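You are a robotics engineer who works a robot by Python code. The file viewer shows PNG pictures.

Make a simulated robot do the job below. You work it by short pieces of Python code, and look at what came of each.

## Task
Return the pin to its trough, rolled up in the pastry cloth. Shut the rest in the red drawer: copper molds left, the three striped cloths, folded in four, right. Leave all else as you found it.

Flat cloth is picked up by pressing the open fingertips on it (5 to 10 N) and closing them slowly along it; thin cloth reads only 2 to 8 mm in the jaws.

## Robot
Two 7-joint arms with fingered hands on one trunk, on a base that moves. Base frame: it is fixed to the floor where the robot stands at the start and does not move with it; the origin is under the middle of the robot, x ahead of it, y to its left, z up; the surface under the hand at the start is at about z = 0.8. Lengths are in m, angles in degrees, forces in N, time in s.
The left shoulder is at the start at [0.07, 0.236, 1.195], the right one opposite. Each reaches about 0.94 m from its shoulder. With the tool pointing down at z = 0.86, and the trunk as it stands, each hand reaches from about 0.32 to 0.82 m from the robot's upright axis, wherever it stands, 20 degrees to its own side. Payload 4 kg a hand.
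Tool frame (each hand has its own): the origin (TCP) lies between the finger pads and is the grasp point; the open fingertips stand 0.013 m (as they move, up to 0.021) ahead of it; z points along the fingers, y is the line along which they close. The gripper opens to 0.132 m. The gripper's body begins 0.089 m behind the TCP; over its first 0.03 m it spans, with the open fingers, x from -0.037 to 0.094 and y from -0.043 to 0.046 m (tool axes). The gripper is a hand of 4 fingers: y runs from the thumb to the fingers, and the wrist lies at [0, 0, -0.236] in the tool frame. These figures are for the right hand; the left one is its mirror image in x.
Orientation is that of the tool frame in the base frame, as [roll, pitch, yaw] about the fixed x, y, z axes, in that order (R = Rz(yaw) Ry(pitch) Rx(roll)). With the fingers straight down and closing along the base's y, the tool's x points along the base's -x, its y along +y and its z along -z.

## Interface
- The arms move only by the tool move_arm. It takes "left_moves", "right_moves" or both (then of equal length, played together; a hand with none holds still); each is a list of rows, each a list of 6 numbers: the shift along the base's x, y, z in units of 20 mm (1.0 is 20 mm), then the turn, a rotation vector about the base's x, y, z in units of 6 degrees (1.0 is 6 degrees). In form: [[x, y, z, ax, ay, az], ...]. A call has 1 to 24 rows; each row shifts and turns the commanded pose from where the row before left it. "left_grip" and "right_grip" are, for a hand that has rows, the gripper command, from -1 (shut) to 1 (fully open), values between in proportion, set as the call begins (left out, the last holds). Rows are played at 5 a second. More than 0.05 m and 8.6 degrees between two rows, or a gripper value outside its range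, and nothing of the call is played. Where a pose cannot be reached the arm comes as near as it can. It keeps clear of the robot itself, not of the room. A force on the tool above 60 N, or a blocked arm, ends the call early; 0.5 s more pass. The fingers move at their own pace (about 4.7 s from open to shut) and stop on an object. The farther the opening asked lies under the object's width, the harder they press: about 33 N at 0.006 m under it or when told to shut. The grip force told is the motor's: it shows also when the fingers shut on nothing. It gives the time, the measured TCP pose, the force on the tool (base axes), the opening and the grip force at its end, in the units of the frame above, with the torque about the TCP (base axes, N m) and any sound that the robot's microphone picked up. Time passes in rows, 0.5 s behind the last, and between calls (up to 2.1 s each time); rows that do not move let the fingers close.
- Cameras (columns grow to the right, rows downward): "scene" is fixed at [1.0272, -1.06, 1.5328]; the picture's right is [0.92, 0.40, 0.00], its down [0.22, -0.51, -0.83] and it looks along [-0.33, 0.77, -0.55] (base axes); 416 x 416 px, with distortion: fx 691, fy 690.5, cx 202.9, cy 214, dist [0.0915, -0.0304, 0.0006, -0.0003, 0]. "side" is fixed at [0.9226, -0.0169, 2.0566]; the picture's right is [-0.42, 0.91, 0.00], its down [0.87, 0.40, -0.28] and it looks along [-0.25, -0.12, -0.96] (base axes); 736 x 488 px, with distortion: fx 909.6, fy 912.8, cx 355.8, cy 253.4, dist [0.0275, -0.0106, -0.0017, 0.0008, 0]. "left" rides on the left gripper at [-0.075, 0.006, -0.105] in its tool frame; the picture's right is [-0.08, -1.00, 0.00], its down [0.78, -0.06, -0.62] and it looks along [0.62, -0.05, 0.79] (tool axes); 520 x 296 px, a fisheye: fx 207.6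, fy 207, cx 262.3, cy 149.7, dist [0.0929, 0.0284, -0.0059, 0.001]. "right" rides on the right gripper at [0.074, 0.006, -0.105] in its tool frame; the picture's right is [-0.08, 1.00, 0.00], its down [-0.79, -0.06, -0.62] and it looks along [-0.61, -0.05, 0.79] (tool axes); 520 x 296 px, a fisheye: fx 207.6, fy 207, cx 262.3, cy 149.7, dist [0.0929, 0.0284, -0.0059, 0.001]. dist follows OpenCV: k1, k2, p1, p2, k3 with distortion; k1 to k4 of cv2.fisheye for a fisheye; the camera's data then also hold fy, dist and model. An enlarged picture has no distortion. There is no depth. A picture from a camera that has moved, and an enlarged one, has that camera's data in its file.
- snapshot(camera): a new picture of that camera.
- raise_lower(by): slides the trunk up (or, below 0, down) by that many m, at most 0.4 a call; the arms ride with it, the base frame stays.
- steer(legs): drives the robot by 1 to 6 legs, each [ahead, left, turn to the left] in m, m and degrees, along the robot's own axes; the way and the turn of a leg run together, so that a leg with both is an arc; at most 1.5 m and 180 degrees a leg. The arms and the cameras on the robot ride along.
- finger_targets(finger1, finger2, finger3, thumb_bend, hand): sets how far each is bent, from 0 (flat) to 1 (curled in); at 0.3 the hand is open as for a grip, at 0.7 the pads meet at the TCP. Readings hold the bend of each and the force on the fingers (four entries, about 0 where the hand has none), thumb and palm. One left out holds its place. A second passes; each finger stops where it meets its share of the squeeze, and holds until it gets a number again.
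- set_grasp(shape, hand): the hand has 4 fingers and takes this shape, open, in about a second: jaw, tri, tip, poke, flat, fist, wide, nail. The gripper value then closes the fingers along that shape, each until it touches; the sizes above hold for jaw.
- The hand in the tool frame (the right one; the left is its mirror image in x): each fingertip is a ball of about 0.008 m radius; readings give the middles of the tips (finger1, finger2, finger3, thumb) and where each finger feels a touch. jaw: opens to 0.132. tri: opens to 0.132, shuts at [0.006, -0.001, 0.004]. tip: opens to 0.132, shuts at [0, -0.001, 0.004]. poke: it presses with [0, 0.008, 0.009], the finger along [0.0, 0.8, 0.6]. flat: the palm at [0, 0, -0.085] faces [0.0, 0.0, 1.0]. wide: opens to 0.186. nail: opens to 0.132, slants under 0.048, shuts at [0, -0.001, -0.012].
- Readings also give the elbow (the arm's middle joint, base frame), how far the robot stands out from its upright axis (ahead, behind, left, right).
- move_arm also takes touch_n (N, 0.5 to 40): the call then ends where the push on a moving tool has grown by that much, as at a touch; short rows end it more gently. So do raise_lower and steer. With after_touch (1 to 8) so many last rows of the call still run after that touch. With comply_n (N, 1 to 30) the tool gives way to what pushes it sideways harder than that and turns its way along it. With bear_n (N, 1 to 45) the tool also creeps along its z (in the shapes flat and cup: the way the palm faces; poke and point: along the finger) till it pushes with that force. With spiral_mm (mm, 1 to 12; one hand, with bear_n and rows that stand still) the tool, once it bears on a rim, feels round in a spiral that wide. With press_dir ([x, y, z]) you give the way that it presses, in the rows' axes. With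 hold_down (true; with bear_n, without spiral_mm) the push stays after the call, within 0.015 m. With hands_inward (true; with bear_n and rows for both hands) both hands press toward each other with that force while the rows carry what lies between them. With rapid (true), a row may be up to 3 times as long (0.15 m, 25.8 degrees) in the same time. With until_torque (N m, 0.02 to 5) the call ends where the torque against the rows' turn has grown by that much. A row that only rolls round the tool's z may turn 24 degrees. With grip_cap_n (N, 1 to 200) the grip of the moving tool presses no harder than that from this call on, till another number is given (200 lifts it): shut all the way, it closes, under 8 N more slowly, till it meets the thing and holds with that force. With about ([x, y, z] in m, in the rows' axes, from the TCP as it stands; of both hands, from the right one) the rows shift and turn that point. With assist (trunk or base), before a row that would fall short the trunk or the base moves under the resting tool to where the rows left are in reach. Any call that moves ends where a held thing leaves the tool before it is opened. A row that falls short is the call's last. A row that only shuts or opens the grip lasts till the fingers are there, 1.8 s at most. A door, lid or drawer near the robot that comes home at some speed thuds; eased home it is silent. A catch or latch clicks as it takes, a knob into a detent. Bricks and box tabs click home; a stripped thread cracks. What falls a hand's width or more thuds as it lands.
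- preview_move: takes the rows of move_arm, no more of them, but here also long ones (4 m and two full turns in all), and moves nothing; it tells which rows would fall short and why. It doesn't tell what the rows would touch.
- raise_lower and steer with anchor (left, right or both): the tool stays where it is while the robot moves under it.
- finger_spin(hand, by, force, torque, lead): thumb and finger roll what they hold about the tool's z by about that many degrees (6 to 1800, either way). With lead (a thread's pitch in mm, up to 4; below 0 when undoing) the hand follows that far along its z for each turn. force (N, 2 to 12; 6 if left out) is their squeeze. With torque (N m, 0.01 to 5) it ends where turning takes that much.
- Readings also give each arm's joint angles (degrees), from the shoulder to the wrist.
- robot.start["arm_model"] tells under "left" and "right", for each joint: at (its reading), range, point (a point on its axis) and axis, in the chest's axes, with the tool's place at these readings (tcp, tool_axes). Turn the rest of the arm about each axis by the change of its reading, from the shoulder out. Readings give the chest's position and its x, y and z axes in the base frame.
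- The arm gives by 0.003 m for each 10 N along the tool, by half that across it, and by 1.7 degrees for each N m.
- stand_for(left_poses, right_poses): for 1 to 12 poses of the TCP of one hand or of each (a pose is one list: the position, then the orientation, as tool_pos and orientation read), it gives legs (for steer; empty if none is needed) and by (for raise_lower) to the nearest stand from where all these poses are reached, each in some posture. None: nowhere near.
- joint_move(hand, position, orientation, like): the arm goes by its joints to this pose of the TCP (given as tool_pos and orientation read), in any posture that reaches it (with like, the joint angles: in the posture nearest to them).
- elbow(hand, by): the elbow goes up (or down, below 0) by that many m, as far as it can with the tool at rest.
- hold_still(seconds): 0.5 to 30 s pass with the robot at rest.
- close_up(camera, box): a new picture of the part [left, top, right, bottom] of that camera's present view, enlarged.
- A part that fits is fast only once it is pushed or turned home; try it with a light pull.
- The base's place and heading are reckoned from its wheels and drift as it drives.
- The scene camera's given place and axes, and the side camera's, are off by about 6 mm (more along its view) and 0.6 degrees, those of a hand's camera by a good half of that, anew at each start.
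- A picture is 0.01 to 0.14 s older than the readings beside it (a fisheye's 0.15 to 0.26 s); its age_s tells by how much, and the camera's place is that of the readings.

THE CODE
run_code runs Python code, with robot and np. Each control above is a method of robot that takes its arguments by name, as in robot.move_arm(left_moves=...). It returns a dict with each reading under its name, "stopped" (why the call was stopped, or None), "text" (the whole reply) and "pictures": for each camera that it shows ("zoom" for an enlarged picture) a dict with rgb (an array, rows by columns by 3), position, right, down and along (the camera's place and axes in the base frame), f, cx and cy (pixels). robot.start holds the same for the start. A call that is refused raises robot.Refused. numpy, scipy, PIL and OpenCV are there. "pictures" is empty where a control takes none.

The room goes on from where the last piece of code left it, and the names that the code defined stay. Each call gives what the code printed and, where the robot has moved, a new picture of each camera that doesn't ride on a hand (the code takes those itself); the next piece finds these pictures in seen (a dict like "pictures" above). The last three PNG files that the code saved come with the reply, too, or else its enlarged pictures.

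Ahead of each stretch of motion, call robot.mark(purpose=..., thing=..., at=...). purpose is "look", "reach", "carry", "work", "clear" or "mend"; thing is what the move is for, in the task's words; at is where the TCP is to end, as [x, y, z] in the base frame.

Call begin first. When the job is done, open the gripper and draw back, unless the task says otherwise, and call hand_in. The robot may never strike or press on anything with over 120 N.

Request:
begin()

```text
The code runs in /workdir/runs/start0.
time: 0.0
left_tool_pos: [0.4088, 0.0403, 0.961]
left_orientation: [179.6, 0.2, 179.7]
left_contact_force: [0.0, 0.0, 0.0]
left_moment: [0.0, 0.0, 0.0]
left_finger_gap: 0.1319
left_gripper_force: 0.1
left_shape: jaw
left_bend: [0.3, 0.3, 0.3, 0.3]
left_finger forces: [0.1, 0.0, 0.0, 0.0, 0.1, 0.0]
left_fingertips: [[-0.0225, 0.0744, 0.0048], [0.0002, 0.0739, 0.0047], [0.0232, 0.074, 0.0048], [0.0002, -0.0759, 0.0033]]
left_joint angles: [118.5, 18.4, -105.8, 120.5, -71.1, 19.7, -78.6]
left_elbow: [0.3721, 0.3159, 1.3489]
right_tool_pos: [0.4902, -0.405, 0.989]
right_orientation: [180.0, -0.5, -179.8]
right_contact_force: [0.0, 0.0, 0.0]
right_moment: [0.0, 0.0, 0.0]
right_finger_gap: 0.1319
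right_gripper_force: 0.0
right_shape: jaw
right_bend: [0.3, 0.3, 0.3, 0.3]
right_finger forces: [0.0, 0.0, 0.1, 0.1, 0.1, 0.0]
right_fingertips: [[0.0232, 0.0742, 0.0053], [0.0, 0.0746, 0.0045], [-0.023, 0.0733, 0.005], [0.0008, -0.0749, 0.0037]]
right_joint angles: [-30.7, 132.5, 22.5, 106.6, -64.1, 29.5, 43.0]
right_elbow: [0.2191, -0.4839, 1.389]
trunk travel left (down, up): [-0.674, 0.266]
robot x, y, heading: [-0.0027, -0.0001, 0.1]
stands out: [0.55, 0.29, 0.38, 0.57]
chest position: [0.0038, -0.0013, 1.1945]
chest axes: [[1.0, 0.0, -0.0033], [0.0, 1.0, 0.0012], [0.0033, -0.0012, 1.0]]
at 0 s; pictures: scene, side
```

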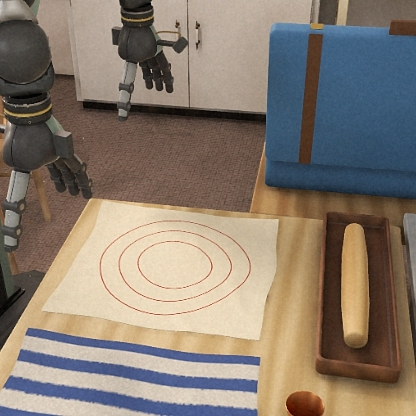

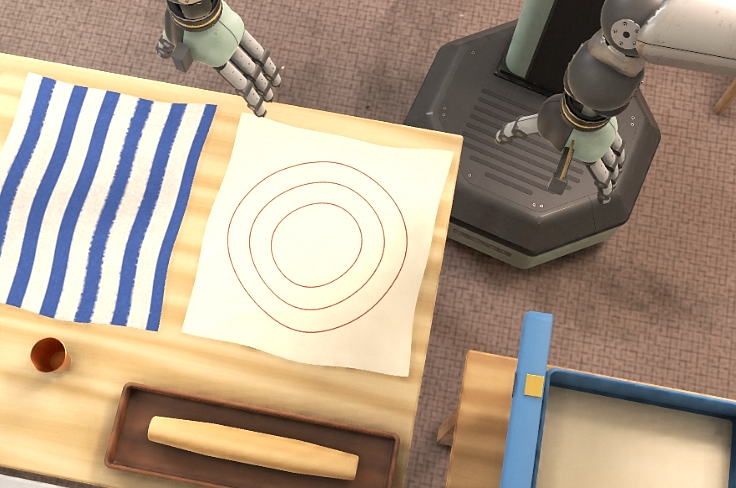

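```python
from PIL import Image
import cv2, json
print(robot.start.keys())
for k,v in robot.start.items():
    if k not in ('pictures','text'): print(k, v)
def save(p,name,scale=1):
    im=Image.fromarray(p['rgb'])
    if scale!=1: im=im.resize((int(im.width*scale),int(im.height*scale)),Image.LANCZOS)
    im.save(name)
for c in ['left','right']:
    r=robot.snapshot(camera=c)
    p=r['pictures'][c]
    print({k:v for k,v in p.items() if k!='rgb'})
    save(p,c+'.png',2)
```

```text
dict_keys(['stopped', 'text', 'time', 'left_tool_pos', 'left_orientation', 'left_contact_force', 'left_moment', 'left_finger_gap', 'left_gripper_force', 'left_shape', 'left_bend', 'left_finger forces', 'left_fingertips', 'left_joint angles', 'left_elbow', 'right_tool_pos', 'right_orientation', 'right_contact_force', 'right_moment', 'right_finger_gap', 'right_gripper_force', 'right_shape', 'right_bend', 'right_finger forces', 'right_fingertips', 'right_joint angles', 'right_elbow', 'trunk travel left (down, up)', 'robot x, y, heading', 'stands out', 'chest position', 'chest axes', 'pictures', 'arm_model'])
stopped None
time 0.0
left_tool_pos [0.4088, 0.0403, 0.961]
left_orientation [179.6, 0.2, 179.7]
left_contact_force [0.0, 0.0, 0.0]
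left_moment [0.0, 0.0, 0.0]
left_finger_gap 0.1319
left_gripper_force 0.1
left_shape jaw
left_bend [0.3, 0.3, 0.3, 0.3]
left_finger forces [0.1, 0.0, 0.0, 0.0, 0.1, 0.0]
left_fingertips [[-0.0225, 0.0744, 0.0048], [0.0002, 0.0739, 0.0047], [0.0232, 0.074, 0.0048], [0.0002, -0.0759, 0.0033]]
left_joint angles [118.5, 18.4, -105.8, 120.5, -71.1, 19.7, -78.6]
left_elbow [0.3721, 0.3159, 1.3489]
right_tool_pos [0.4902, -0.405, 0.989]
right_orientation [180.0, -0.5, -179.8]
right_contact_force [0.0, 0.0, 0.0]
right_moment [0.0, 0.0, 0.0]
right_finger_gap 0.1319
right_gripper_force 0.0
right_shape jaw
right_bend [0.3, 0.3, 0.3, 0.3]
right_finger forces [0.0, 0.0, 0.1, 0.1, 0.1, 0.0]
right_fingertips [[0.0232, 0.0742, 0.0053], [0.0, 0.0746, 0.0045], [-0.023, 0.0733, 0.005], [0.0008, -0.0749, 0.0037]]
right_joint angles [-30.7, 132.5, 22.5, 106.6, -64.1, 29.5, 43.0]
right_elbow [0.2191, -0.4839, 1.389]
trunk travel left (down, up) [-0.674, 0.266]
robot x, y, heading [-0.0027, -0.0001, 0.1]
stands out [0.55, 0.29, 0.38, 0.57]
chest position [0.0038, -0.0013, 1.1945]
chest axes [[1.0, 0.0, -0.0033], [0.0, 1.0, 0.0012], [0.0033, -0.0012, 1.0]]
arm_model {'left': {'at': [118.51, 18.36, -105.79, 120.55, -71.06, 19.74, -78.61], 'range': [[-66.0, 170.0], [-23.0, 147.0], [-147.0, 147.0], [2.0, 144.0], [-84.0, 84.0], [-115.0, 115.0], [-172.0, 172.0]], 'point': [[0.0661, 0.1637, 0.0003], [0.0661, 0.2369, 0.0002], [0.1528, 0.2698, 0.0477], [0.3677, 0.3179, 0.1555], [0.3737, 0.0465, 0.0793], [0.4003, 0.0415, 0.0057], [0.4008, 0.0417, -0.0493]], 'axis': [[0.0, -1.0, 0.0012], [-0.4803, 0.001, 0.8771], [-0.8325, -0.3156, -0.4554], [0.387, 0.2572, -0.8855], [-0.9185, 0.1925, -0.3455], [0.2028, 0.9792, 0.0064], [-0.0093, -0.0046, 0.9999]], 'slides': [False, False, False, False, False, False, False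], 'tcp': [0.4025, 0.0426, -0.2307], 'tool_axes': [[-0.9999, 0.0054, -0.0093], [0.0054, 1.0, 0.0046], [0.0093, 0.0046, -0.9999]]}, 'right': {'at': [-30.75, 132.46, 22.5, 106.64, -64.06, 29.51, 43.04], 'range': [[-66.0, 170.0], [-23.0, 147.0], [-147.0, 147.0], [2.0, 144.0], [-84.0, 84.0], [-115.0, 115.0], [-172.0, 172.0]], 'point': [[0.0661, -0.1608, 0.0007], [0.0661, -0.2341, 0.0008], [0.1018, -0.3109, 0.0614], [0.2148, -0.482, 0.1959], [0.4581, -0.3734, 0.1037], [0.4844, -0.4018, 0.0354], [0.4843, -0.4019, -0.0196]], 'axis': [[0.0, -1.0, 0.0012], [-0.8611, 0.0006, 0.5084], [0.3432, -0.7371, 0.5822], [0.017, 0.6246, 0.7808], [0.5978, -0.6323, 0.4928], [0.7282, 0.6854, -0.0038], [-0.0026, -0.0028, -1.0]], 'slides': [False, False, False, False, False, False, False], 'tcp': [0.4838, -0.4024, -0.2009], 'tool_axes': [[-1.0, -0.0039, 0.0026], [-0.0039, 1.0, -0.0028], [-0.0026, -0.0028, -1.0]]}}
{'position': array([0.4834, 0.0451, 1.0656]), 'right': array([ 0.0716, -0.9974, -0.0078]), 'down': array([-0.7868, -0.0613,  0.6142]), 'along': array([-0.613 , -0.0379, -0.7892]), 'f': 207.6, 'cx': 262.3, 'cy': 149.7, 'fy': 207.0, 'dist': array([ 0.0929,  0.0284, -0.0059,  0.001 ]), 'model': 'fisheye', 'age_s': 0.199}
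{'position': array([ 0.4169, -0.3993,  1.0941]), 'right': array([0.0738, 0.9973, 0.    ]), 'down': array([ 0.7908, -0.0585,  0.6093]), 'along': array([ 0.6076, -0.0449, -0.793 ]), 'f': 207.6, 'cx': 262.3, 'cy': 149.7, 'fy': 207.0, 'dist': array([ 0.0929,  0.0284, -0.0059,  0.001 ]), 'model': 'fisheye', 'age_s': 0.189}
at 0 s; pictures: left.png, right.png
```

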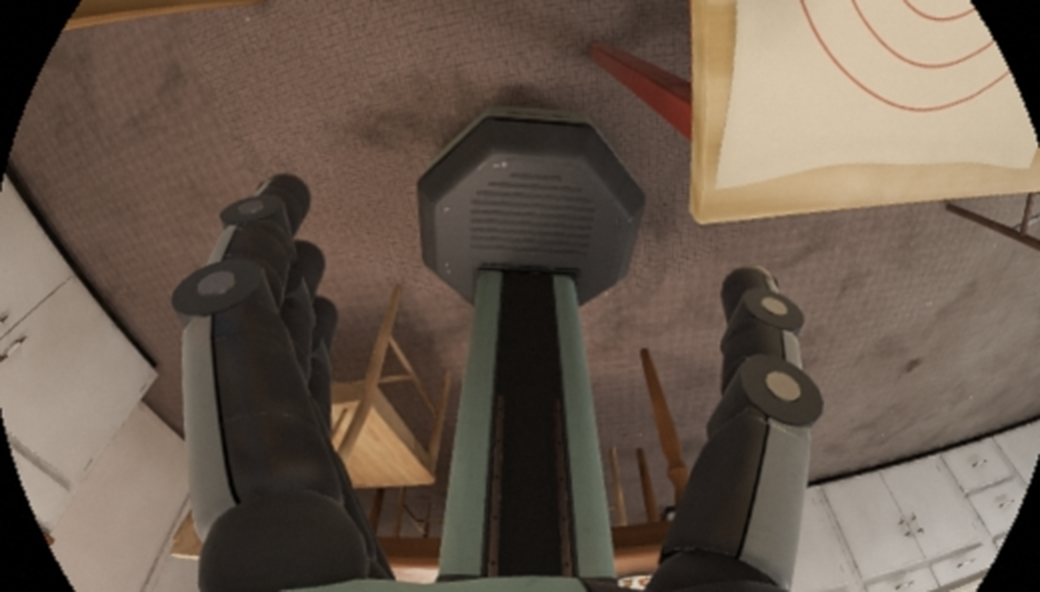

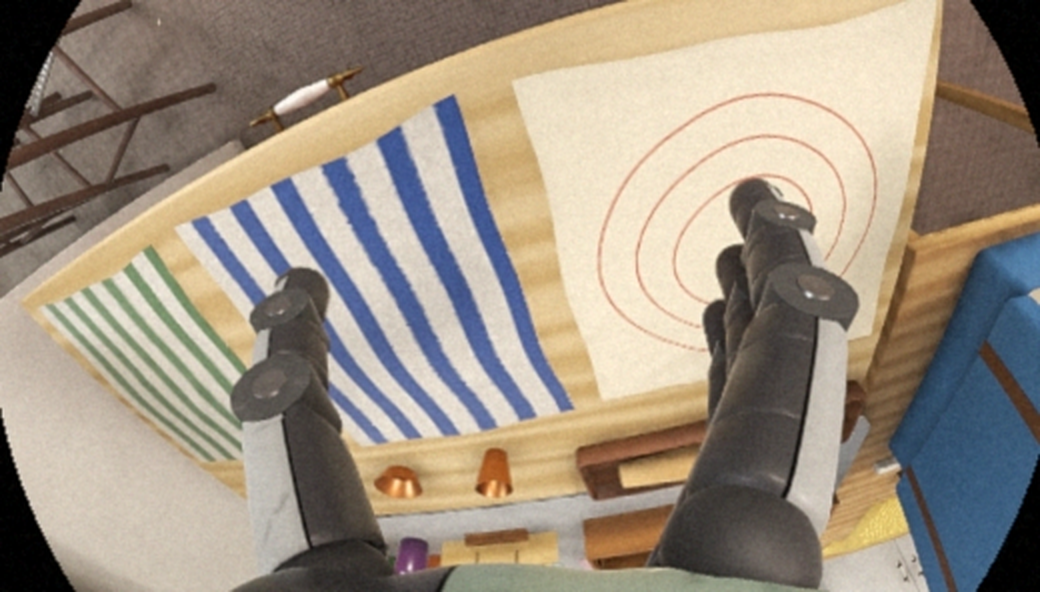

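```python
from scipy.spatial.transform import Rotation as Rot
def cam_R(p): return np.array([p['right'],p['down'],p['along']])
def proj(p,P):
    P=np.asarray(P,float); sh=P.shape[:-1]
    Q=(P.reshape(-1,3)-np.array(p['position']))@cam_R(p).T
    fx=p['f']; fy=p.get('fy',fx); d=p.get('dist',None)
    if p.get('model')=='fisheye':
        r=np.hypot(Q[:,0],Q[:,1]); th=np.arctan2(r,Q[:,2])
        thd=th*(1+d[0]*th**2+d[1]*th**4+d[2]*th**6+d[3]*th**8)
        s=thd/np.maximum(r,1e-9); x=Q[:,0]*s; y=Q[:,1]*s
        bad=th>1.6
    else:
        x=Q[:,0]/Q[:,2]; y=Q[:,1]/Q[:,2]; bad=Q[:,2]<=0
        if d is not None:
            r2=x*x+y*y; k=1+d[0]*r2+d[1]*r2**2+d[4]*r2**3
            bad|=r2>1.0
            x,y=x*k+2*d[2]*x*y+d[3]*(r2+2*x*x), y*k+d[2]*(r2+2*y*y)+2*d[3]*x*y
    uv=np.stack([fx*x+p['cx'],fy*y+p['cy']],-1); uv[bad]=-1000
    return uv.reshape(sh+(2,))
def ray(p,u,v):
    fx=p['f']; fy=p.get('fy',fx); d=p.get('dist',None)
    x=(u-p['cx'])/fx; y=(v-p['cy'])/fy
    if p.get('model')=='fisheye':
        thd=np.hypot(x,y); th=thd
        for i in range(30):
            f=th*(1+d[0]*th**2+d[1]*th**4+d[2]*th**6+d[3]*th**8)-thd
            df=1+3*d[0]*th**2+5*d[1]*th**4+7*d[2]*th**6+9*d[3]*th**8
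            th-=f/df
        s=np.sin(th)/max(thd,1e-9); q=np.array([x*s,y*s,np.cos(th)])
    else:
        if d is not None:
            K=np.array([[fx,0,p['cx']],[0,fy,p['cy']],[0,0,1]])
            x,y=cv2.undistortPoints(np.array([[[u,v]]],float),K,np.array(d,float))[0,0]
        q=np.array([x,y,1.]); q/=np.linalg.norm(q)
    return cam_R(p).T@q
def onz(p,u,v,z):
    r=ray(p,u,v); o=np.array(p['position']); return o+r*(z-o[2])/r[2]
def tri(obs):
    A=np.zeros((3,3)); b=np.zeros(3)
    for p,u,v in obs:
        r=ray(p,u,v); M=np.eye(3)-np.outer(r,r); A+=M; b+=M@np.array(p['position'])
    X=np.linalg.solve(A,b)
    return X,[float(np.linalg.norm(np.cross(X-np.array(p['position']),ray(p,u,v)))) for p,u,v in obs]
def ortho(p,z,xr,yr,res=0.001,grid=0.1,name=None):
    # picture: up = +x, left = +y
    xs=np.arange(xr[1],xr[0],-res); ys=np.arange(yr[1],yr[0],-res)
    X,Y=np.meshgrid(xs,ys,indexing='ij')
    uv=proj(p,np.stack([X,Y,np.full_like(X,z)],-1)).astype(np.float32)
    im=cv2.remap(p['rgb'],uv[...,0],uv[...,1],cv2.INTER_CUBIC).copy()
    if grid:
        for x in np.arange(np.ceil(xr[0]/grid)*grid,xr[1],grid):
            i=int(round((xr[1]-x)/res)); 
            ov=im.copy(); cv2.line(ov,(0,i),(im.shape[1],i),(0,255,255),1); im=cv2.addWeighted(ov,.45,im,.55,0)
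            cv2.putText(im,'%.2f'%x,(2,i-2),0,0.4,(255,0,255),1)
        for y in np.arange(np.ceil(yr[0]/grid)*grid,yr[1],grid):
            j=int(round((yr[1]-y)/res)); ov=im.copy(); cv2.line(ov,(j,0),(j,im.shape[0]),(0,255,255),1); im=cv2.addWeighted(ov,.45,im,.55,0)
            cv2.putText(im,'%.2f'%y,(j+2,12),0,0.4,(255,0,255),1)
    if name: Image.fromarray(im).save(name)
    return im
def snap(c): return robot.snapshot(camera=c)['pictures'][c]
S0={c:snap(c) for c in ['scene','side','left','right']}
ortho(S0['side'],0.8,(0.2,1.2),(-0.9,0.4),0.00125,name='o_side.png')
ortho(S0['right'],0.8,(0.1,1.4),(-1.6,0.3),0.0018,name='o_right.png')
ortho(S0['scene'],0.8,(0.2,1.2),(-0.9,0.4),0.00125,name='o_scene.png')
```

```text
at 0 s; pictures: o_side.png, o_right.png, o_scene.png
```

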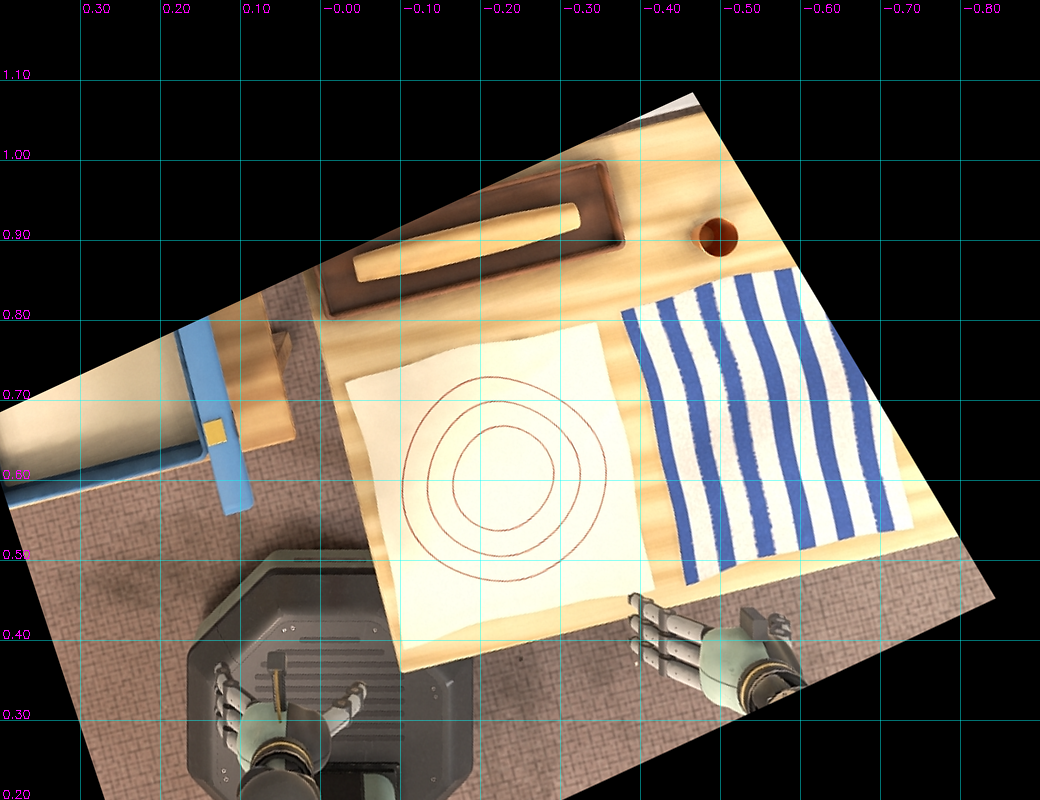

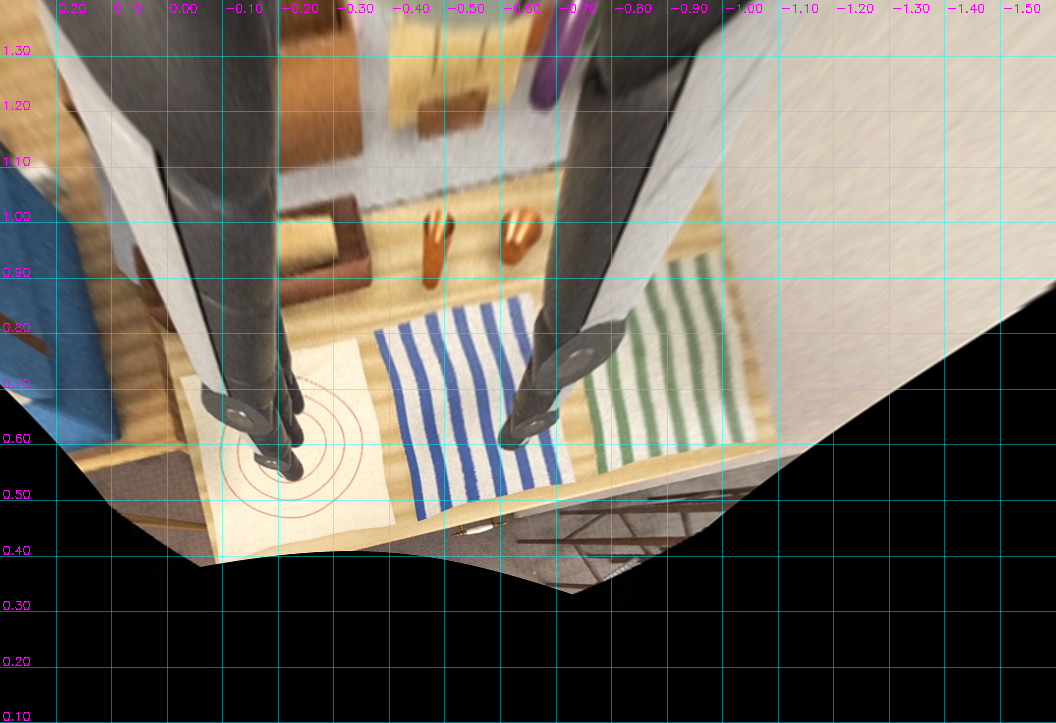

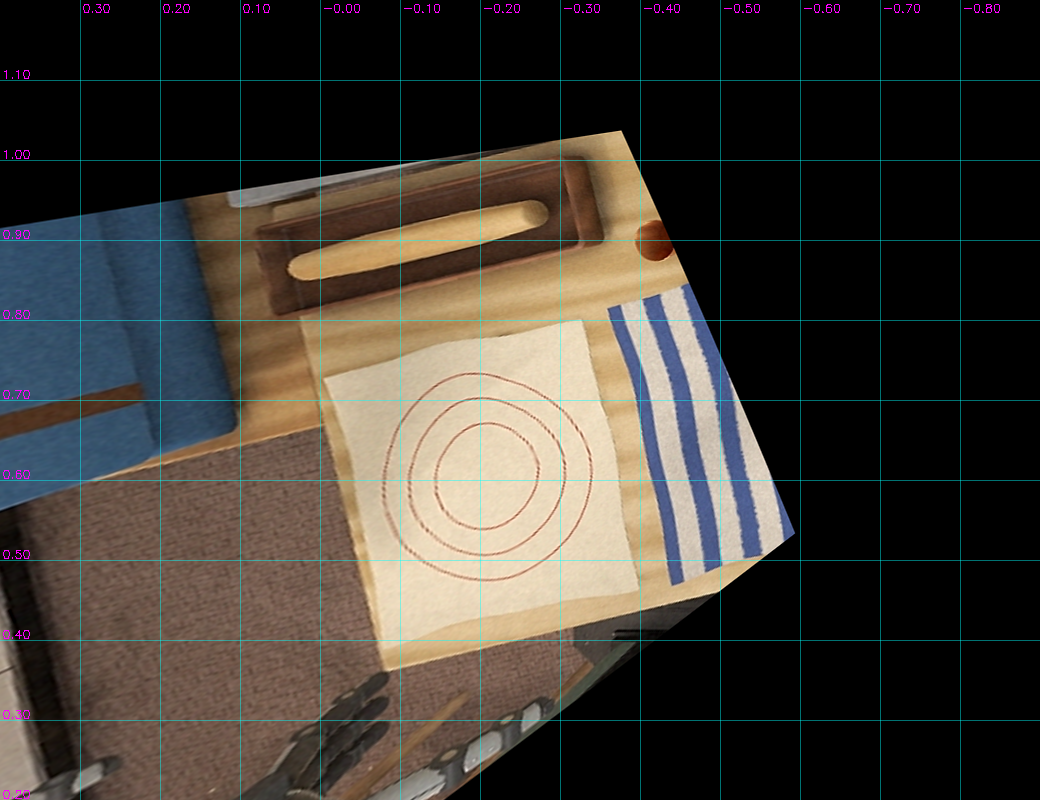

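```python
def zoom(c,box,name=None):
    p=robot.close_up(camera=c,box=list(box))['pictures']['zoom']
    if name: save(p,name)
    return p
z1=zoom('right',[150,190,330,296],'z1.png')
z2=zoom('right',[0,0,220,160],'z2.png')
z3=zoom('right',[0,100,200,296],'z3.png')
print({k:v for k,v in z1.items() if k!='rgb'}, z1['rgb'].shape)
```

```text
{'position': array([ 0.4169, -0.3993,  1.0941]), 'right': array([0.0738, 0.9973, 0.    ]), 'down': array([ 0.7908, -0.0585,  0.6093]), 'along': array([ 0.6076, -0.0449, -0.793 ]), 'f': 499.8, 'cx': 330.3, 'cy': -5.3, 'age_s': 0.189} (520, 520, 3)
at 0 s; pictures: z1.png, z2.png, z3.png
```

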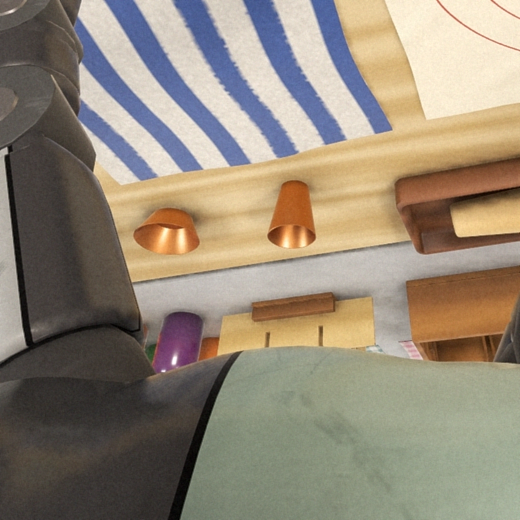

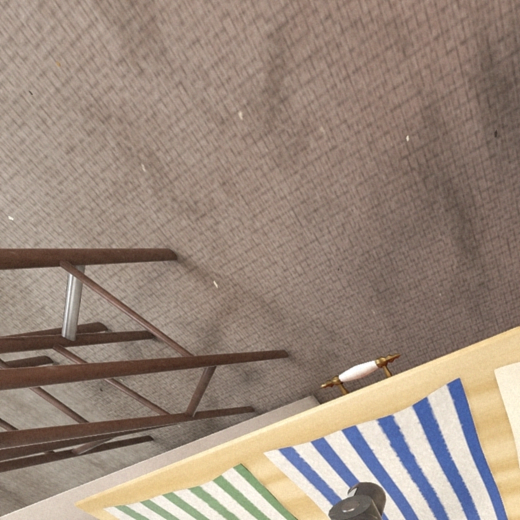

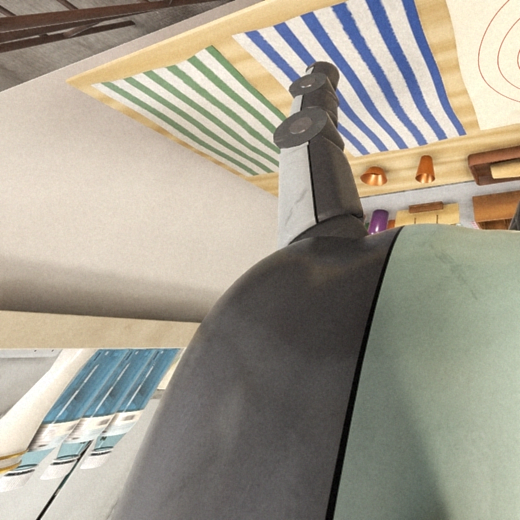

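```python
zs1=zoom('side',[90,340,430,488],'z1.png')
zs2=zoom('scene',[270,190,416,416],'z2.png')
zs3=zoom('side',[140,0,320,140],'z3.png')
for z in (zs1,zs2,zs3): print(z['rgb'].shape,z['f'],z['cx'],z['cy'])
```

```text
(486, 736, 3) 1971.3 575.1 -63.1
(416, 416, 3) 1280.6 22.0 44.5
(486, 736, 3) 3183.0 807.5 880.5
at 0 s; pictures: z1.png, z2.png, z3.png
```

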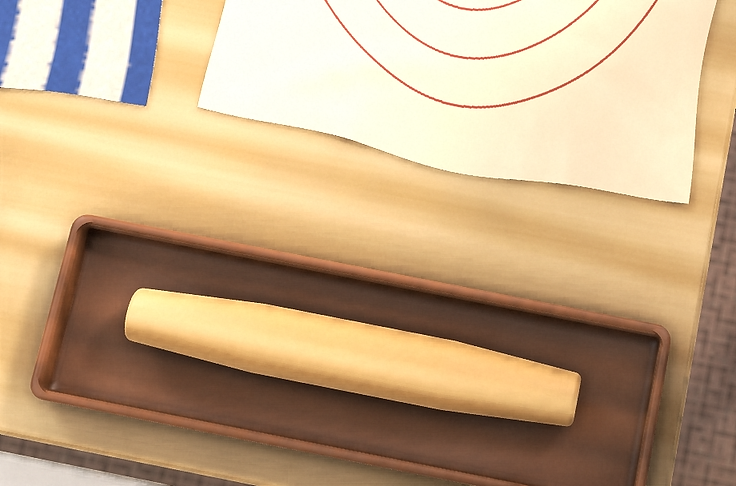

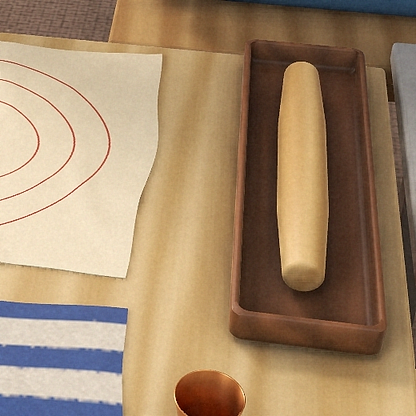

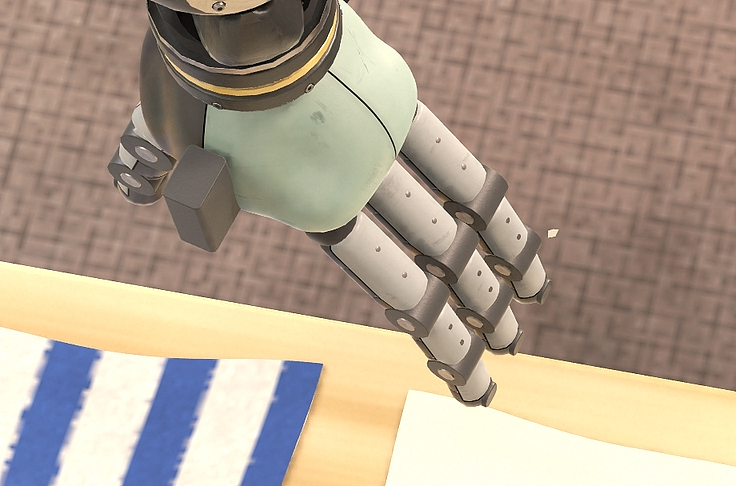

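```python
np.set_printoptions(precision=4,suppress=True,linewidth=150)
sd,sc,rc,lc=S0['side'],S0['scene'],S0['right'],S0['left']
print('pastry far right',tri([(zs1,198,106),(zs2,126,278)]))
print('pastry far left',tri([(zs1,689,204),(zs2,162,54)]))
print('blue far left',tri([(zs1,146,105),(zs2,128,308)]))
print('pastry near right',tri([(sd,242,113),(sc,42,311),(rc,513/2,80/2)]))
print('  side/scene only',tri([(sd,242,113),(sc,42,311)]))
print('  side/right only',tri([(sd,242,113),(rc,513/2,80/2)]))
print('pastry far right side/right',tri([(zs1,198,106),(rc,603/2,401/2)]))
print('table near left corner',tri([(sd,463,135),(sc,89,198),(lc,693/2,222/2)]))
print('trough near right rim',tri([(zs1,79,217),(zs2,233,308)]))
print('trough near left rim',tri([(zs1,667,329),(zs2,249,41)]))
print('trough far right rim',tri([(zs1,33,392),(zs2,385,326)]))
print('pin right end',tri([(zs1,131,314),(zs2,303,276)]))
print('pin left end',tri([(zs1,577,399),(zs2,301,72)]))
def pose(r,h):
    return np.array(r[h+'_tool_pos']), Rot.from_euler('xyz',r[h+'_orientation'],degrees=True)
def tips(r,h):
    p,R=pose(r,h); return p+R.apply(np.array(r[h+'_fingertips']))
for h in ['left','right']:
    T=tips(robot.start,h); print(h,T); print('side',proj(sd,T)); print('scene',proj(sc,T))
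print(proj(zs3,tips(robot.start,'right')))
```

```text
pastry far right (array([ 0.8027, -0.3396,  0.8124]), [0.004087257496344875, 0.0040873028511263084])
pastry far left (array([ 0.7299, -0.0282,  0.8163]), [0.004926809799758852, 0.004926805004581539])
blue far left (array([ 0.8157, -0.3703,  0.8124]), [0.003631012283801647, 0.003631086131019409])
pastry near right (array([ 0.4647, -0.4098,  0.805 ]), [0.0056533924699661816, 0.00796768707970464, 0.00797357931099854])
  side/scene only (array([ 0.4726, -0.4113,  0.813 ]), [0.003339384366419609, 0.003339764607253642])
  side/right only (array([ 0.4604, -0.4144,  0.794 ]), [0.0047224188426586945, 0.0047228541312477265])
pastry far right side/right (array([ 0.7965, -0.3408,  0.7994]), [0.0031253514436310357, 0.0031254335131890997])
table near left corner (array([ 0.3612, -0.0917,  0.8035]), [0.009409622447072014, 0.004278452825708311, 0.0069970109058695934])
trough near right rim (array([ 0.8967, -0.3667,  0.841 ]), [0.0028400578939187463, 0.0028401165087344757])
trough near left rim (array([ 0.8102, -0.0094,  0.8416]), [0.006180480657916943, 0.006180519350753239])
trough far right rim (array([ 1.0025, -0.3411,  0.8414]), [0.004487569750670238, 0.004487575384341378])
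pin right end (array([ 0.936 , -0.3101,  0.8387]), [0.00350384985825313, 0.0035038548225527705])
pin left end (array([ 0.87  , -0.0418,  0.8414]), [0.0054677138701403226, 0.005467756001116483])
left [[ 0.4317  0.1146  0.9568]
 [ 0.409   0.1142  0.9568]
 [ 0.386   0.1145  0.9566]
 [ 0.4082 -0.0356  0.9572]]
side [[610.4216 199.2808]
 [616.3702 183.9219]
 [622.747  168.7481]
 [508.1677 138.0702]]
scene [[162.8466  93.2201]
 [152.7948  91.4672]
 [142.8489  89.6842]
 [116.5575 120.8058]]
right [[ 0.4667 -0.3309  0.9839]
 [ 0.4899 -0.3304  0.9845]
 [ 0.5129 -0.3316  0.9838]
 [ 0.4896 -0.4799  0.9853]]
side [[283.3675  79.2657]
 [275.7808  94.0968]
 [267.089  108.8748]
 [173.0883  49.5001]]
scene [[ 52.9948 190.5564]
 [ 66.3615 193.292 ]
 [ 79.2535 197.3309]
 [  3.9744 247.2414]]
[[554.3489 274.5241]
 [527.8035 326.0265]
 [497.3906 377.3793]
 [169.6984 171.968 ]]
at 0 s; pictures: none, as the robot has not moved
```

```python
TH=np.radians(13.4)
RT=Rot.from_euler('z',TH)
def toT(p): return RT.inv().apply(np.asarray(p,float))
def toB(p): return RT.apply(np.asarray(p,float))
for nm,uv in [('chair foot1',(175,255)),('chair foot2',(287,353)),('foot3',(255,409)),('foot4',(155,438)),('foot5',(150,337)),('wall/floor',(312,397))]:
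    print(nm,toT(onz(z2,*uv,0)))
for z in (0.8,0.75,0.72,0.7):
    print('handle',z,toT(onz(z2,322,387,z)),toT(onz(z2,400,355,z)))
print('table front right',toT(onz(z2,75,506,0.8)))
print('table edge',toT(onz(z2,519,327,0.8)),toT(onz(z2,300,410,0.8)))
print('red leg foot',toT(onz(lc,592/2,48/2,0)))
print('lid',toT(tri([(sd,552,315),(sc,272,25)])[0]),tri([(sd,552,315),(sc,272,25)])[1])
for nm,uv in [('pNL',(453,151)),('pNR',(242,113)),('pFR',(182,332)),('pFL',(408,376)),('tableNL',(463,135)),('edge',(0,53))]:
    print(nm,toT(onz(sd,*uv,0.802)))
AM=robot.start['arm_model']
def fk(h,q):
    m=AM[h]; R=np.eye(3); t=np.zeros(3); pts=[];axs=[]
    for i in range(7):
        a=np.array(m['axis'][i]); a/=np.linalg.norm(a); p=np.array(m['point'][i])
        pts.append(R@p+t); axs.append(R@a)
        Ri=Rot.from_rotvec(a*np.radians(q[i]-m['at'][i])).as_matrix()
        t=R@(p-Ri@p)+t; R=R@Ri
    return R@np.array(m['tcp'])+t, R@np.array(m['tool_axes']).T, np.array(pts), np.array(axs)
for h in AM:
    p,R,pts,ax=fk(h,AM[h]['at']); print(p,R)
    print(np.linalg.norm(pts[3]-pts[1]),np.linalg.norm(pts[5]-pts[3]),np.linalg.norm(p-pts[5]))
```

```text
chair foot1 [-0.1741 -1.4469  0.    ]
chair foot2 [ 0.1485 -1.3252  0.    ]
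foot3 [ 0.2727 -1.6423  0.    ]
foot4 [ 0.2287 -2.2322  0.    ]
foot5 [-0.051  -1.7815  0.    ]
wall/floor [ 0.3099 -1.3574  0.    ]
handle 0.8 [ 0.307  -0.7002  0.8   ] [ 0.3068 -0.5972  0.8   ]
handle 0.75 [ 0.306  -0.7368  0.75  ] [ 0.3058 -0.6163  0.75  ]
handle 0.72 [ 0.3053 -0.7587  0.72  ] [ 0.3051 -0.6277  0.72  ]
handle 0.7 [ 0.3049 -0.7734  0.7   ] [ 0.3047 -0.6354  0.7   ]
table front right [ 0.3289 -1.2099  0.8   ]
table edge [ 0.3222 -0.4697  0.8   ] [ 0.3197 -0.745   0.8   ]
red leg foot [ 0.3811 -0.2042  0.    ]
lid [ 0.6619 -0.072   1.1378] [0.004733755065673163, 0.004733743488341082]
pNL [ 0.3539 -0.1919  0.802 ]
pNR [ 0.3561 -0.5127  0.802 ]
pFR [ 0.6968 -0.5182  0.802 ]
pFL [ 0.6949 -0.1967  0.802 ]
tableNL [ 0.3258 -0.1816  0.802 ]
edge [ 0.3334 -0.8968  0.802 ]
[ 0.4025  0.0426 -0.2307] [[-0.9999  0.0054  0.0093]
 [ 0.0054  1.      0.0046]
 [-0.0093  0.0046 -0.9999]]
0.3487716301536007 0.31606923292215583 0.23641279576198915
[ 0.4838 -0.4024 -0.2009] [[-1.     -0.0039 -0.0026]
 [-0.0039  1.     -0.0028]
 [ 0.0026 -0.0028 -1.    ]]
0.34875508598441973 0.323846337018037 0.23630152348218156
at 0 s; pictures: none, as the robot has not moved
```

```python
def Rax(y,z):
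    y=np.array(y,float); z=np.array(z,float); z/=np.linalg.norm(z); y-=z*(y@z); y/=np.linalg.norm(y)
    return Rot.from_matrix(np.array([np.cross(y,z),y,z]).T)
def Rdown(yaw_deg, tilt=0):
    # tool y points along heading yaw (table frame); tilt>0: fingers point forward (+X)
    a=np.radians(yaw_deg)
    return Rot.from_euler('y',-tilt,degrees=True)*Rax([np.cos(a),np.sin(a),0],[0,0,-1])
def P6(p,R): return list(map(float,p))+list(map(float,R.as_euler('xyz',degrees=True)))
def test_stand(st,L=None,Rr=None,dz=0):
    f=lambda ps:[P6(np.array(p)-np.array([st[0],st[1],dz]),R) for p,R in ps]
    kw={}
    if L: kw['left_poses']=f(L)
    if Rr: kw['right_poses']=f(Rr)
    r=robot.stand_for(**kw)
    return r['text']
flat=Rax([0,0,-1],[1,0,-0.1])
for st in [(0.12,-0.5),(0.10,-0.55),(0.05,-0.45)]:
    print(st)
    for yaw in (0,180):
        print(' pin L',yaw,test_stand(st,L=[((0.835,-0.38,0.83),Rdown(yaw))]))
        print(' edge',yaw,test_stand(st,L=[((0.371,-0.25,0.81),Rdown(yaw))],Rr=[((0.371,-0.46,0.81),Rdown(yaw))]))
    print(' flat L',test_stand(st,L=[((0.48,-0.355,0.89),flat),((0.82,-0.355,0.89),flat)]))
    print(' flat R',test_stand(st,Rr=[((0.48,-0.355,0.89),flat),((0.82,-0.355,0.89),flat)]))
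```

```text
(0.12, -0.5)
 pin L 0 legs: [[0.075, 0.0, 0.0], [0.0, 0.0, -15.0]]
by: 0.0
 edge 0 legs: []
by: 0.1
 pin L 180 legs: [[0.075, 0.0, 0.0], [0.0, 0.0, -15.0]]
by: 0.0
 edge 180 legs: []
by: 0.1
 flat L legs: []
by: 0.0
 flat R legs: [[0.0, 0.225, 0.0]]
by: 0.0
(0.1, -0.55)
 pin L 0 legs: [[0.075, 0.0, 0.0], [0.0, 0.0, -15.0]]
by: 0.0
 edge 0 legs: []
by: 0.1
 pin L 180 legs: [[0.075, 0.0, 0.0], [0.0, 0.0, -15.0]]
by: 0.0
 edge 180 legs: []
by: 0.1
 flat L legs: []
by: 0.0
 flat R legs: [[0.0, 0.15, 0.0]]
by: 0.0
(0.05, -0.45)
 pin L 0 legs: [[0.075, 0.0, 0.0], [0.0, 0.0, -30.0]]
by: 0.0
 edge 0 legs: []
by: 0.1
 pin L 180 legs: [[0.075, 0.0, 0.0], [0.0, 0.0, -30.0]]
by: 0.0
 edge 180 legs: []
by: 0.0
 flat L legs: []
by: 0.0
 flat R legs: [[0.075, 0.15, 0.0]]
by: 0.0
at 0 s; pictures: scene, side
```

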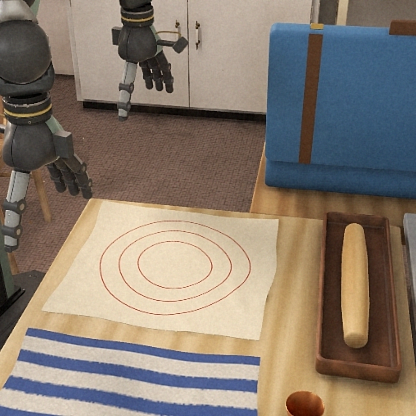

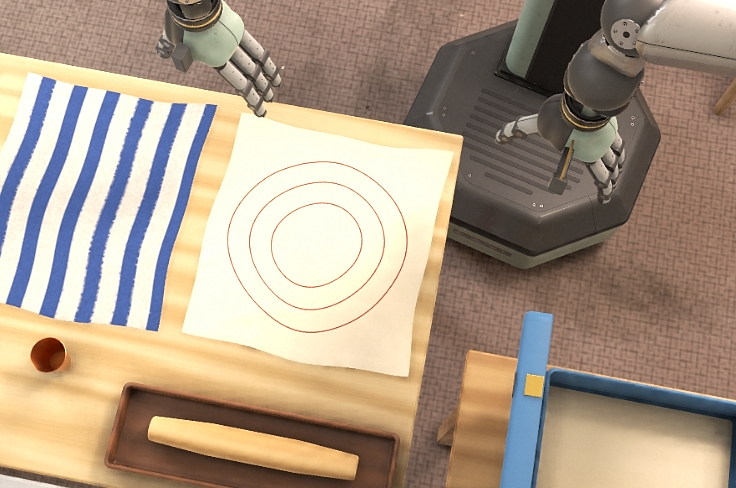

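```python
from scipy.optimize import least_squares
def ik(h,p,R,q0,w=0.02):
    rg=np.array(AM[h]['range']); q0=np.clip(np.array(q0,float),rg[:,0]+1,rg[:,1]-1); Rm=R.as_matrix()
    def f(q):
        pp,RR,_,_=fk(h,q)
        return np.r_[(pp-p)*1000,Rot.from_matrix(RR@Rm.T).as_rotvec()*300,(q-q0)*w]
    s=least_squares(f,q0,bounds=(rg[:,0],rg[:,1]),max_nfev=40)
    e=f(s.x); return s.x,np.linalg.norm(e[:3]),np.linalg.norm(e[3:6])/300*57.3
def ikshow(h,st,poses,dz=0,q=None):
    q=AM[h]['at'] if q is None else q
    for p,R in poses:
        q,e,a=ik(h,np.array(p)-np.array([st[0],st[1],1.1945+dz]),R,q)
        print(np.round(p,3),np.round(q),round(e,1),round(a,1),'elbow',np.round(fk(h,q)[2][3],2))
    return q
for st,dz in [((0.16,-0.55),0),((0.14,-0.55),-0.05),((0.16,-0.55),-0.05),((0.18,-0.55),0)]:
    for tilt in (0,10):
        print(st,dz,tilt,test_stand(st,L=[((0.835,-0.38,0.83),Rdown(0,tilt))],dz=dz).replace('\n',' '))
for yaw in (0,180):
    print('yaw',yaw)
    ikshow('left',(0.16,-0.55),[((0.6,-0.38,0.93),Rdown(90+(yaw-90)/2)),((0.835,-0.38,0.83),Rdown(yaw,5)),((0.475,-0.355,0.83),Rdown(yaw))])
    q=ikshow('left',(0.03,-0.40),[((0.6,-0.38,0.93),Rdown(90+(yaw-90)/2)),((0.475,-0.355,0.83),Rdown(yaw)),((0.371,-0.25,0.81),Rdown(yaw))],0.05)
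    q=ikshow('right',(0.03,-0.40),[((0.5,-0.6,0.93),Rdown(90+(yaw-90)/2)),((0.371,-0.46,0.81),Rdown(yaw))],0.05)
for uv in [(445,235),(525,255),(612,225),(660,140),(405,120)]:
    print(onz(sd,*uv,0.15))
```

```text
(0.16, -0.55) 0 0 legs: [[0.075, 0.0, 0.0]] by: 0.0
(0.16, -0.55) 0 10 legs: [] by: -0.1
(0.14, -0.55) -0.05 0 legs: [[0.075, 0.0, 0.0]] by: 0.0
(0.14, -0.55) -0.05 10 legs: [[0.075, 0.0, 0.0]] by: 0.0
(0.16, -0.55) -0.05 0 legs: [[0.075, 0.0, 0.0]] by: 0.0
(0.16, -0.55) -0.05 10 legs: [] by: 0.0
(0.18, -0.55) 0 0 legs: [[0.075, 0.0, 0.0]] by: 0.0
(0.18, -0.55) 0 10 legs: [] by: 0.0
yaw 0
[ 0.6  -0.38  0.93] [ 121.   36. -119.  122.  -68.   15. -142.] 0.0 0.0 elbow [0.33 0.42 0.14]
[ 0.835 -0.38   0.83 ] [ 116.    5. -147.   88.  -38.   15. -172.] 67.4 17.4 elbow [0.39 0.25 0.13]
[ 0.475 -0.355  0.83 ] [ 125.   26. -147.  143.  -42.   -8. -172.] 2.6 0.7 elbow [0.34 0.37 0.16]
[ 0.6  -0.38  0.93] [ 114.    1. -131.   82.  -53.   29. -143.] 0.0 0.0 elbow [0.39 0.22 0.12]
[ 0.475 -0.355  0.83 ] [ 111.    3. -138.  107.  -40.    9. -171.] 0.0 0.0 elbow [0.4  0.24 0.11]
[ 0.371 -0.25   0.81 ] [ 112.   15. -147.  130.  -37.  -11. -172.] 0.0 0.0 elbow [0.39 0.31 0.11]
[ 0.5  -0.6   0.93] [-58. 147.  45. 116. -55.  13. 122.] 0.0 0.0 elbow [ 0.33 -0.4   0.15]
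[ 0.371 -0.46   0.81 ] [-66. 147.  38. 134. -36.  -8. 172.] 81.3 13.1 elbow [ 0.35 -0.41  0.1 ]
yaw 180
[ 0.6  -0.38  0.93] [ 116.   38. -113.  122.  -74.   14.  -53.] 0.0 0.0 elbow [0.33 0.43 0.12]
[ 0.835 -0.38   0.83 ] [  97.   15. -120.   61.  -65.   16.  -42.] 0.0 0.0 elbow [0.41 0.3  0.03]
[ 0.475 -0.355  0.83 ] [ 106.   43. -123.  142.  -67.   -9.    4.] 0.0 0.0 elbow [0.33 0.45 0.06]
[ 0.6  -0.38  0.93] [ 104.    6. -115.   78.  -70.   19.  -63.] 0.0 0.0 elbow [0.41 0.24 0.08]
[ 0.475 -0.355  0.83 ] [  92.   16. -112.  104.  -69.   -3.   -3.] 0.0 0.0 elbow [0.41 0.3  0.  ]
[ 0.371 -0.25   0.81 ] [  91.   34. -119.  129.  -67.  -16.    1.] 0.0 0.0 elbow [ 0.37  0.41 -0.01]
[ 0.5  -0.6   0.93] [-58. 147.  45. 116. -55.  13.  32.] 0.0 0.0 elbow [ 0.33 -0.4   0.15]
[ 0.371 -0.46   0.81 ] [-66. 147.  42. 136. -40.  -8.  -0.] 84.7 11.0 elbow [ 0.35 -0.41  0.1 ]
[ 0.3003 -0.0886  0.15  ]
[0.2693 0.0875 0.15  ]
[0.1261 0.235  0.15  ]
[-0.1073  0.2627  0.15  ]
[ 0.0875 -0.2791  0.15  ]
at 0 s; pictures: scene, side
```

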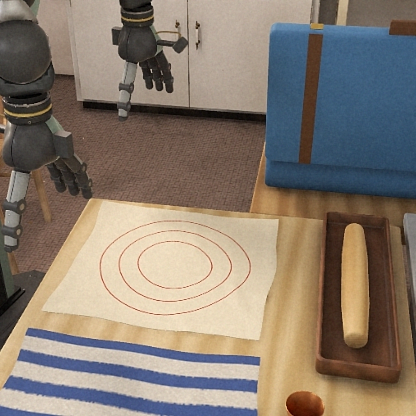

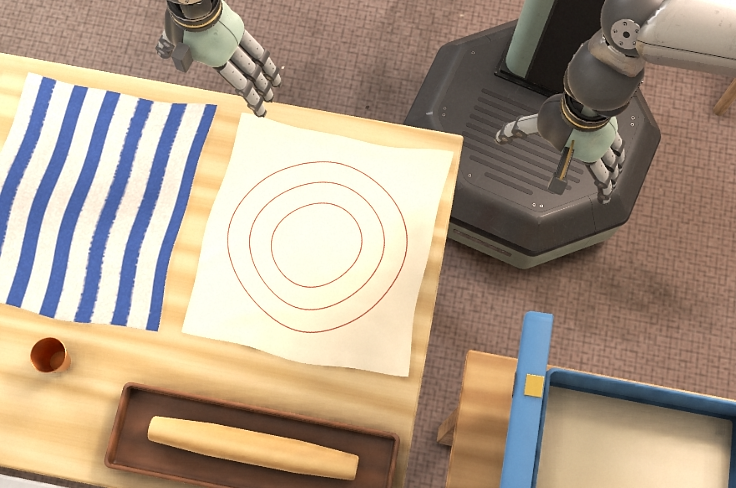

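```python
ST={'r':robot.start}
def upd(r):
    if 'left_tool_pos' in r: ST['r']=r
    return r
def cur(h):
    p,R=pose(ST['r'],h); return toT(p),RT.inv()*R
def base():
    x,y,hd=ST['r']['robot x, y, heading']; p=toT([x,y,0]); return np.array([p[0],p[1],hd-np.degrees(TH)])
def show(r=None,hs=('left','right')):
    r=r or ST['r']
    print('t',r['time'],'stopped',r['stopped'],'base',base(),'chest z',r['chest position'][2])
    for h in hs:
        p,R=cur(h); M=R.as_matrix()
        print(' ',h,p,'y',np.round(M[:,1],2),'z',np.round(M[:,2],2),'F',np.round(toT(r[h+'_contact_force']),1),'gap',r[h+'_finger_gap'],'gf',r[h+'_gripper_force'],'ff',r[h+'_finger forces'],'\n     q',r[h+'_joint angles'])
    for l in r['text'].split('\n'):
        if any(w in l.lower() for w in ('sound','short','heard','touch','bump')): print('  >>',l)
def legs_to(targets):
    b=base(); legs=[]
    for t in targets:
        dth=t[2]-b[2]; a=np.radians(b[2]+dth/2); d=np.array(t[:2])-b[:2]
        s=np.sinc(np.radians(dth)/2/np.pi)
        legs.append([float((np.cos(a)*d[0]+np.sin(a)*d[1])/s),float((-np.sin(a)*d[0]+np.cos(a)*d[1])/s),float(dth)])
        b=np.array(t,float)
    return legs
def drive(targets,**kw):
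    return upd(robot.steer(legs=legs_to(targets),**kw))
def mark(purpose,thing,at): robot.mark(purpose=purpose,thing=thing,at=[float(x) for x in toB(at)])
def Tcam(p):
    q=dict(p)
    for k in ('position','right','down','along'): q[k]=toT(p[k])
    return q
print('mast foot',onz(sd,500,72,0.2),onz(sd,560,97,0.2))
mark('reach','pin',(0.835,-0.38,0.83))
print(legs_to([(-0.02,-0.55,0),(0.21,-0.56,0)]))
r=drive([(-0.02,-0.55,0),(0.21,-0.56,0)])
show()
print(r['text'])
```

```text
mast foot [-0.0865 -0.1256  0.2   ] [-0.0854  0.019   0.2   ]
[[0.04662439882400774, -0.5500679285367941, 13.3], [0.22999999999999998, -0.010000000000000009, 0.0]]
t 5.5 stopped None base [ 0.205  -0.5691 -1.1   ] chest z 1.1944
  left [ 0.617  -0.5341  0.9609] y [0.02 1.   0.01] z [ 0.    0.01 -1.  ] F [-0.2 -0.3  0.3] gap 0.1319 gf 0.1 ff [0.1, 0.0, 0.1, 0.0, 0.0, 0.0] 
     q [118.5, 18.3, -105.8, 120.5, -71.1, 19.8, -78.6]
  right [ 0.6906 -0.9803  0.9893] y [ 0.01  1.   -0.  ] z [-0.01  0.   -1.  ] F [-0.1  0.2  0. ] gap 0.1319 gf 0.0 ff [0.1, 0.0, 0.0, 0.0, 0.0, 0.0] 
     q [-30.7, 132.5, 22.5, 106.6, -64.1, 29.6, 43.0]
time: 5.5
left_tool_pos: [0.724, -0.3766, 0.9609]
left_orientation: [179.5, 0.1, -167.9]
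left_contact_force: [-0.1, -0.3, 0.3]
left_moment: [0.06, -0.03, 0.0]
left_finger_gap: 0.1319
left_gripper_force: 0.1
left_shape: jaw
left_bend: [0.3, 0.3, 0.3, 0.3]
left_finger forces: [0.1, 0.0, 0.1, 0.0, 0.0, 0.0]
left_fingertips: [[-0.0225, 0.0744, 0.0048], [0.0002, 0.0739, 0.0047], [0.0232, 0.074, 0.0048], [0.0002, -0.0759, 0.0033]]
left_joint angles: [118.5, 18.3, -105.8, 120.5, -71.1, 19.8, -78.6]
left_elbow: [0.6289, -0.115, 1.3491]
right_tool_pos: [0.899, -0.7936, 0.9893]
right_orientation: [-180.0, -0.6, -167.4]
right_contact_force: [-0.1, 0.2, 0.0]
right_moment: [-0.02, -0.04, 0.0]
right_finger_gap: 0.1319
right_gripper_force: 0.0
right_shape: jaw
right_bend: [0.3, 0.3, 0.3, 0.3]
right_finger forces: [0.1, 0.0, 0.0, 0.0, 0.0, 0.0]
right_fingertips: [[0.0232, 0.0742, 0.0053], [0.0, 0.0746, 0.0045], [-0.023, 0.0733, 0.005], [0.0008, -0.0749, 0.0037]]
right_joint angles: [-30.7, 132.5, 22.5, 106.6, -64.1, 29.6, 43.0]
right_elbow: [0.652, -0.929, 1.3891]
trunk travel left (down, up): [-0.674, 0.266]
robot x, y, heading: [0.3313, -0.5061, 12.3]
stands out: [0.55, 0.29, 0.38, 0.57]
chest position: [0.3379, -0.504, 1.1944]
chest axes: [[0.9767, 0.2146, -0.0033], [-0.2146, 0.9767, 0.0012], [0.0034, -0.0004, 1.0]]
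at 5 s; pictures: scene, side
```

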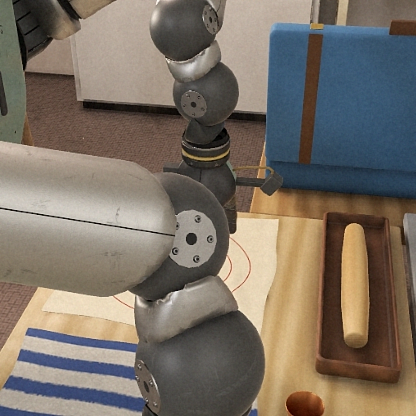

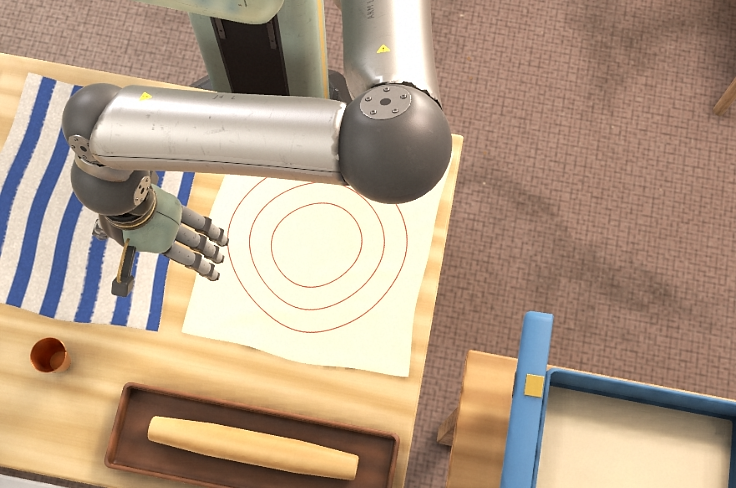

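```python
def tsnap(c): return Tcam(snap(c))
def tzoom(c,box,name=None): return Tcam(zoom(c,box,name))
S1={c:tsnap(c) for c in ['scene','side','left','right']}
save(S1['right'],'right.png',2); save(S1['left'],'left.png',2)
ortho(S1['right'],0.8,(0.2,1.1),(-1.5,-0.3),0.0012,name='o_right.png');
```

```text
at 5 s; pictures: right.png, left.png, o_right.png
```

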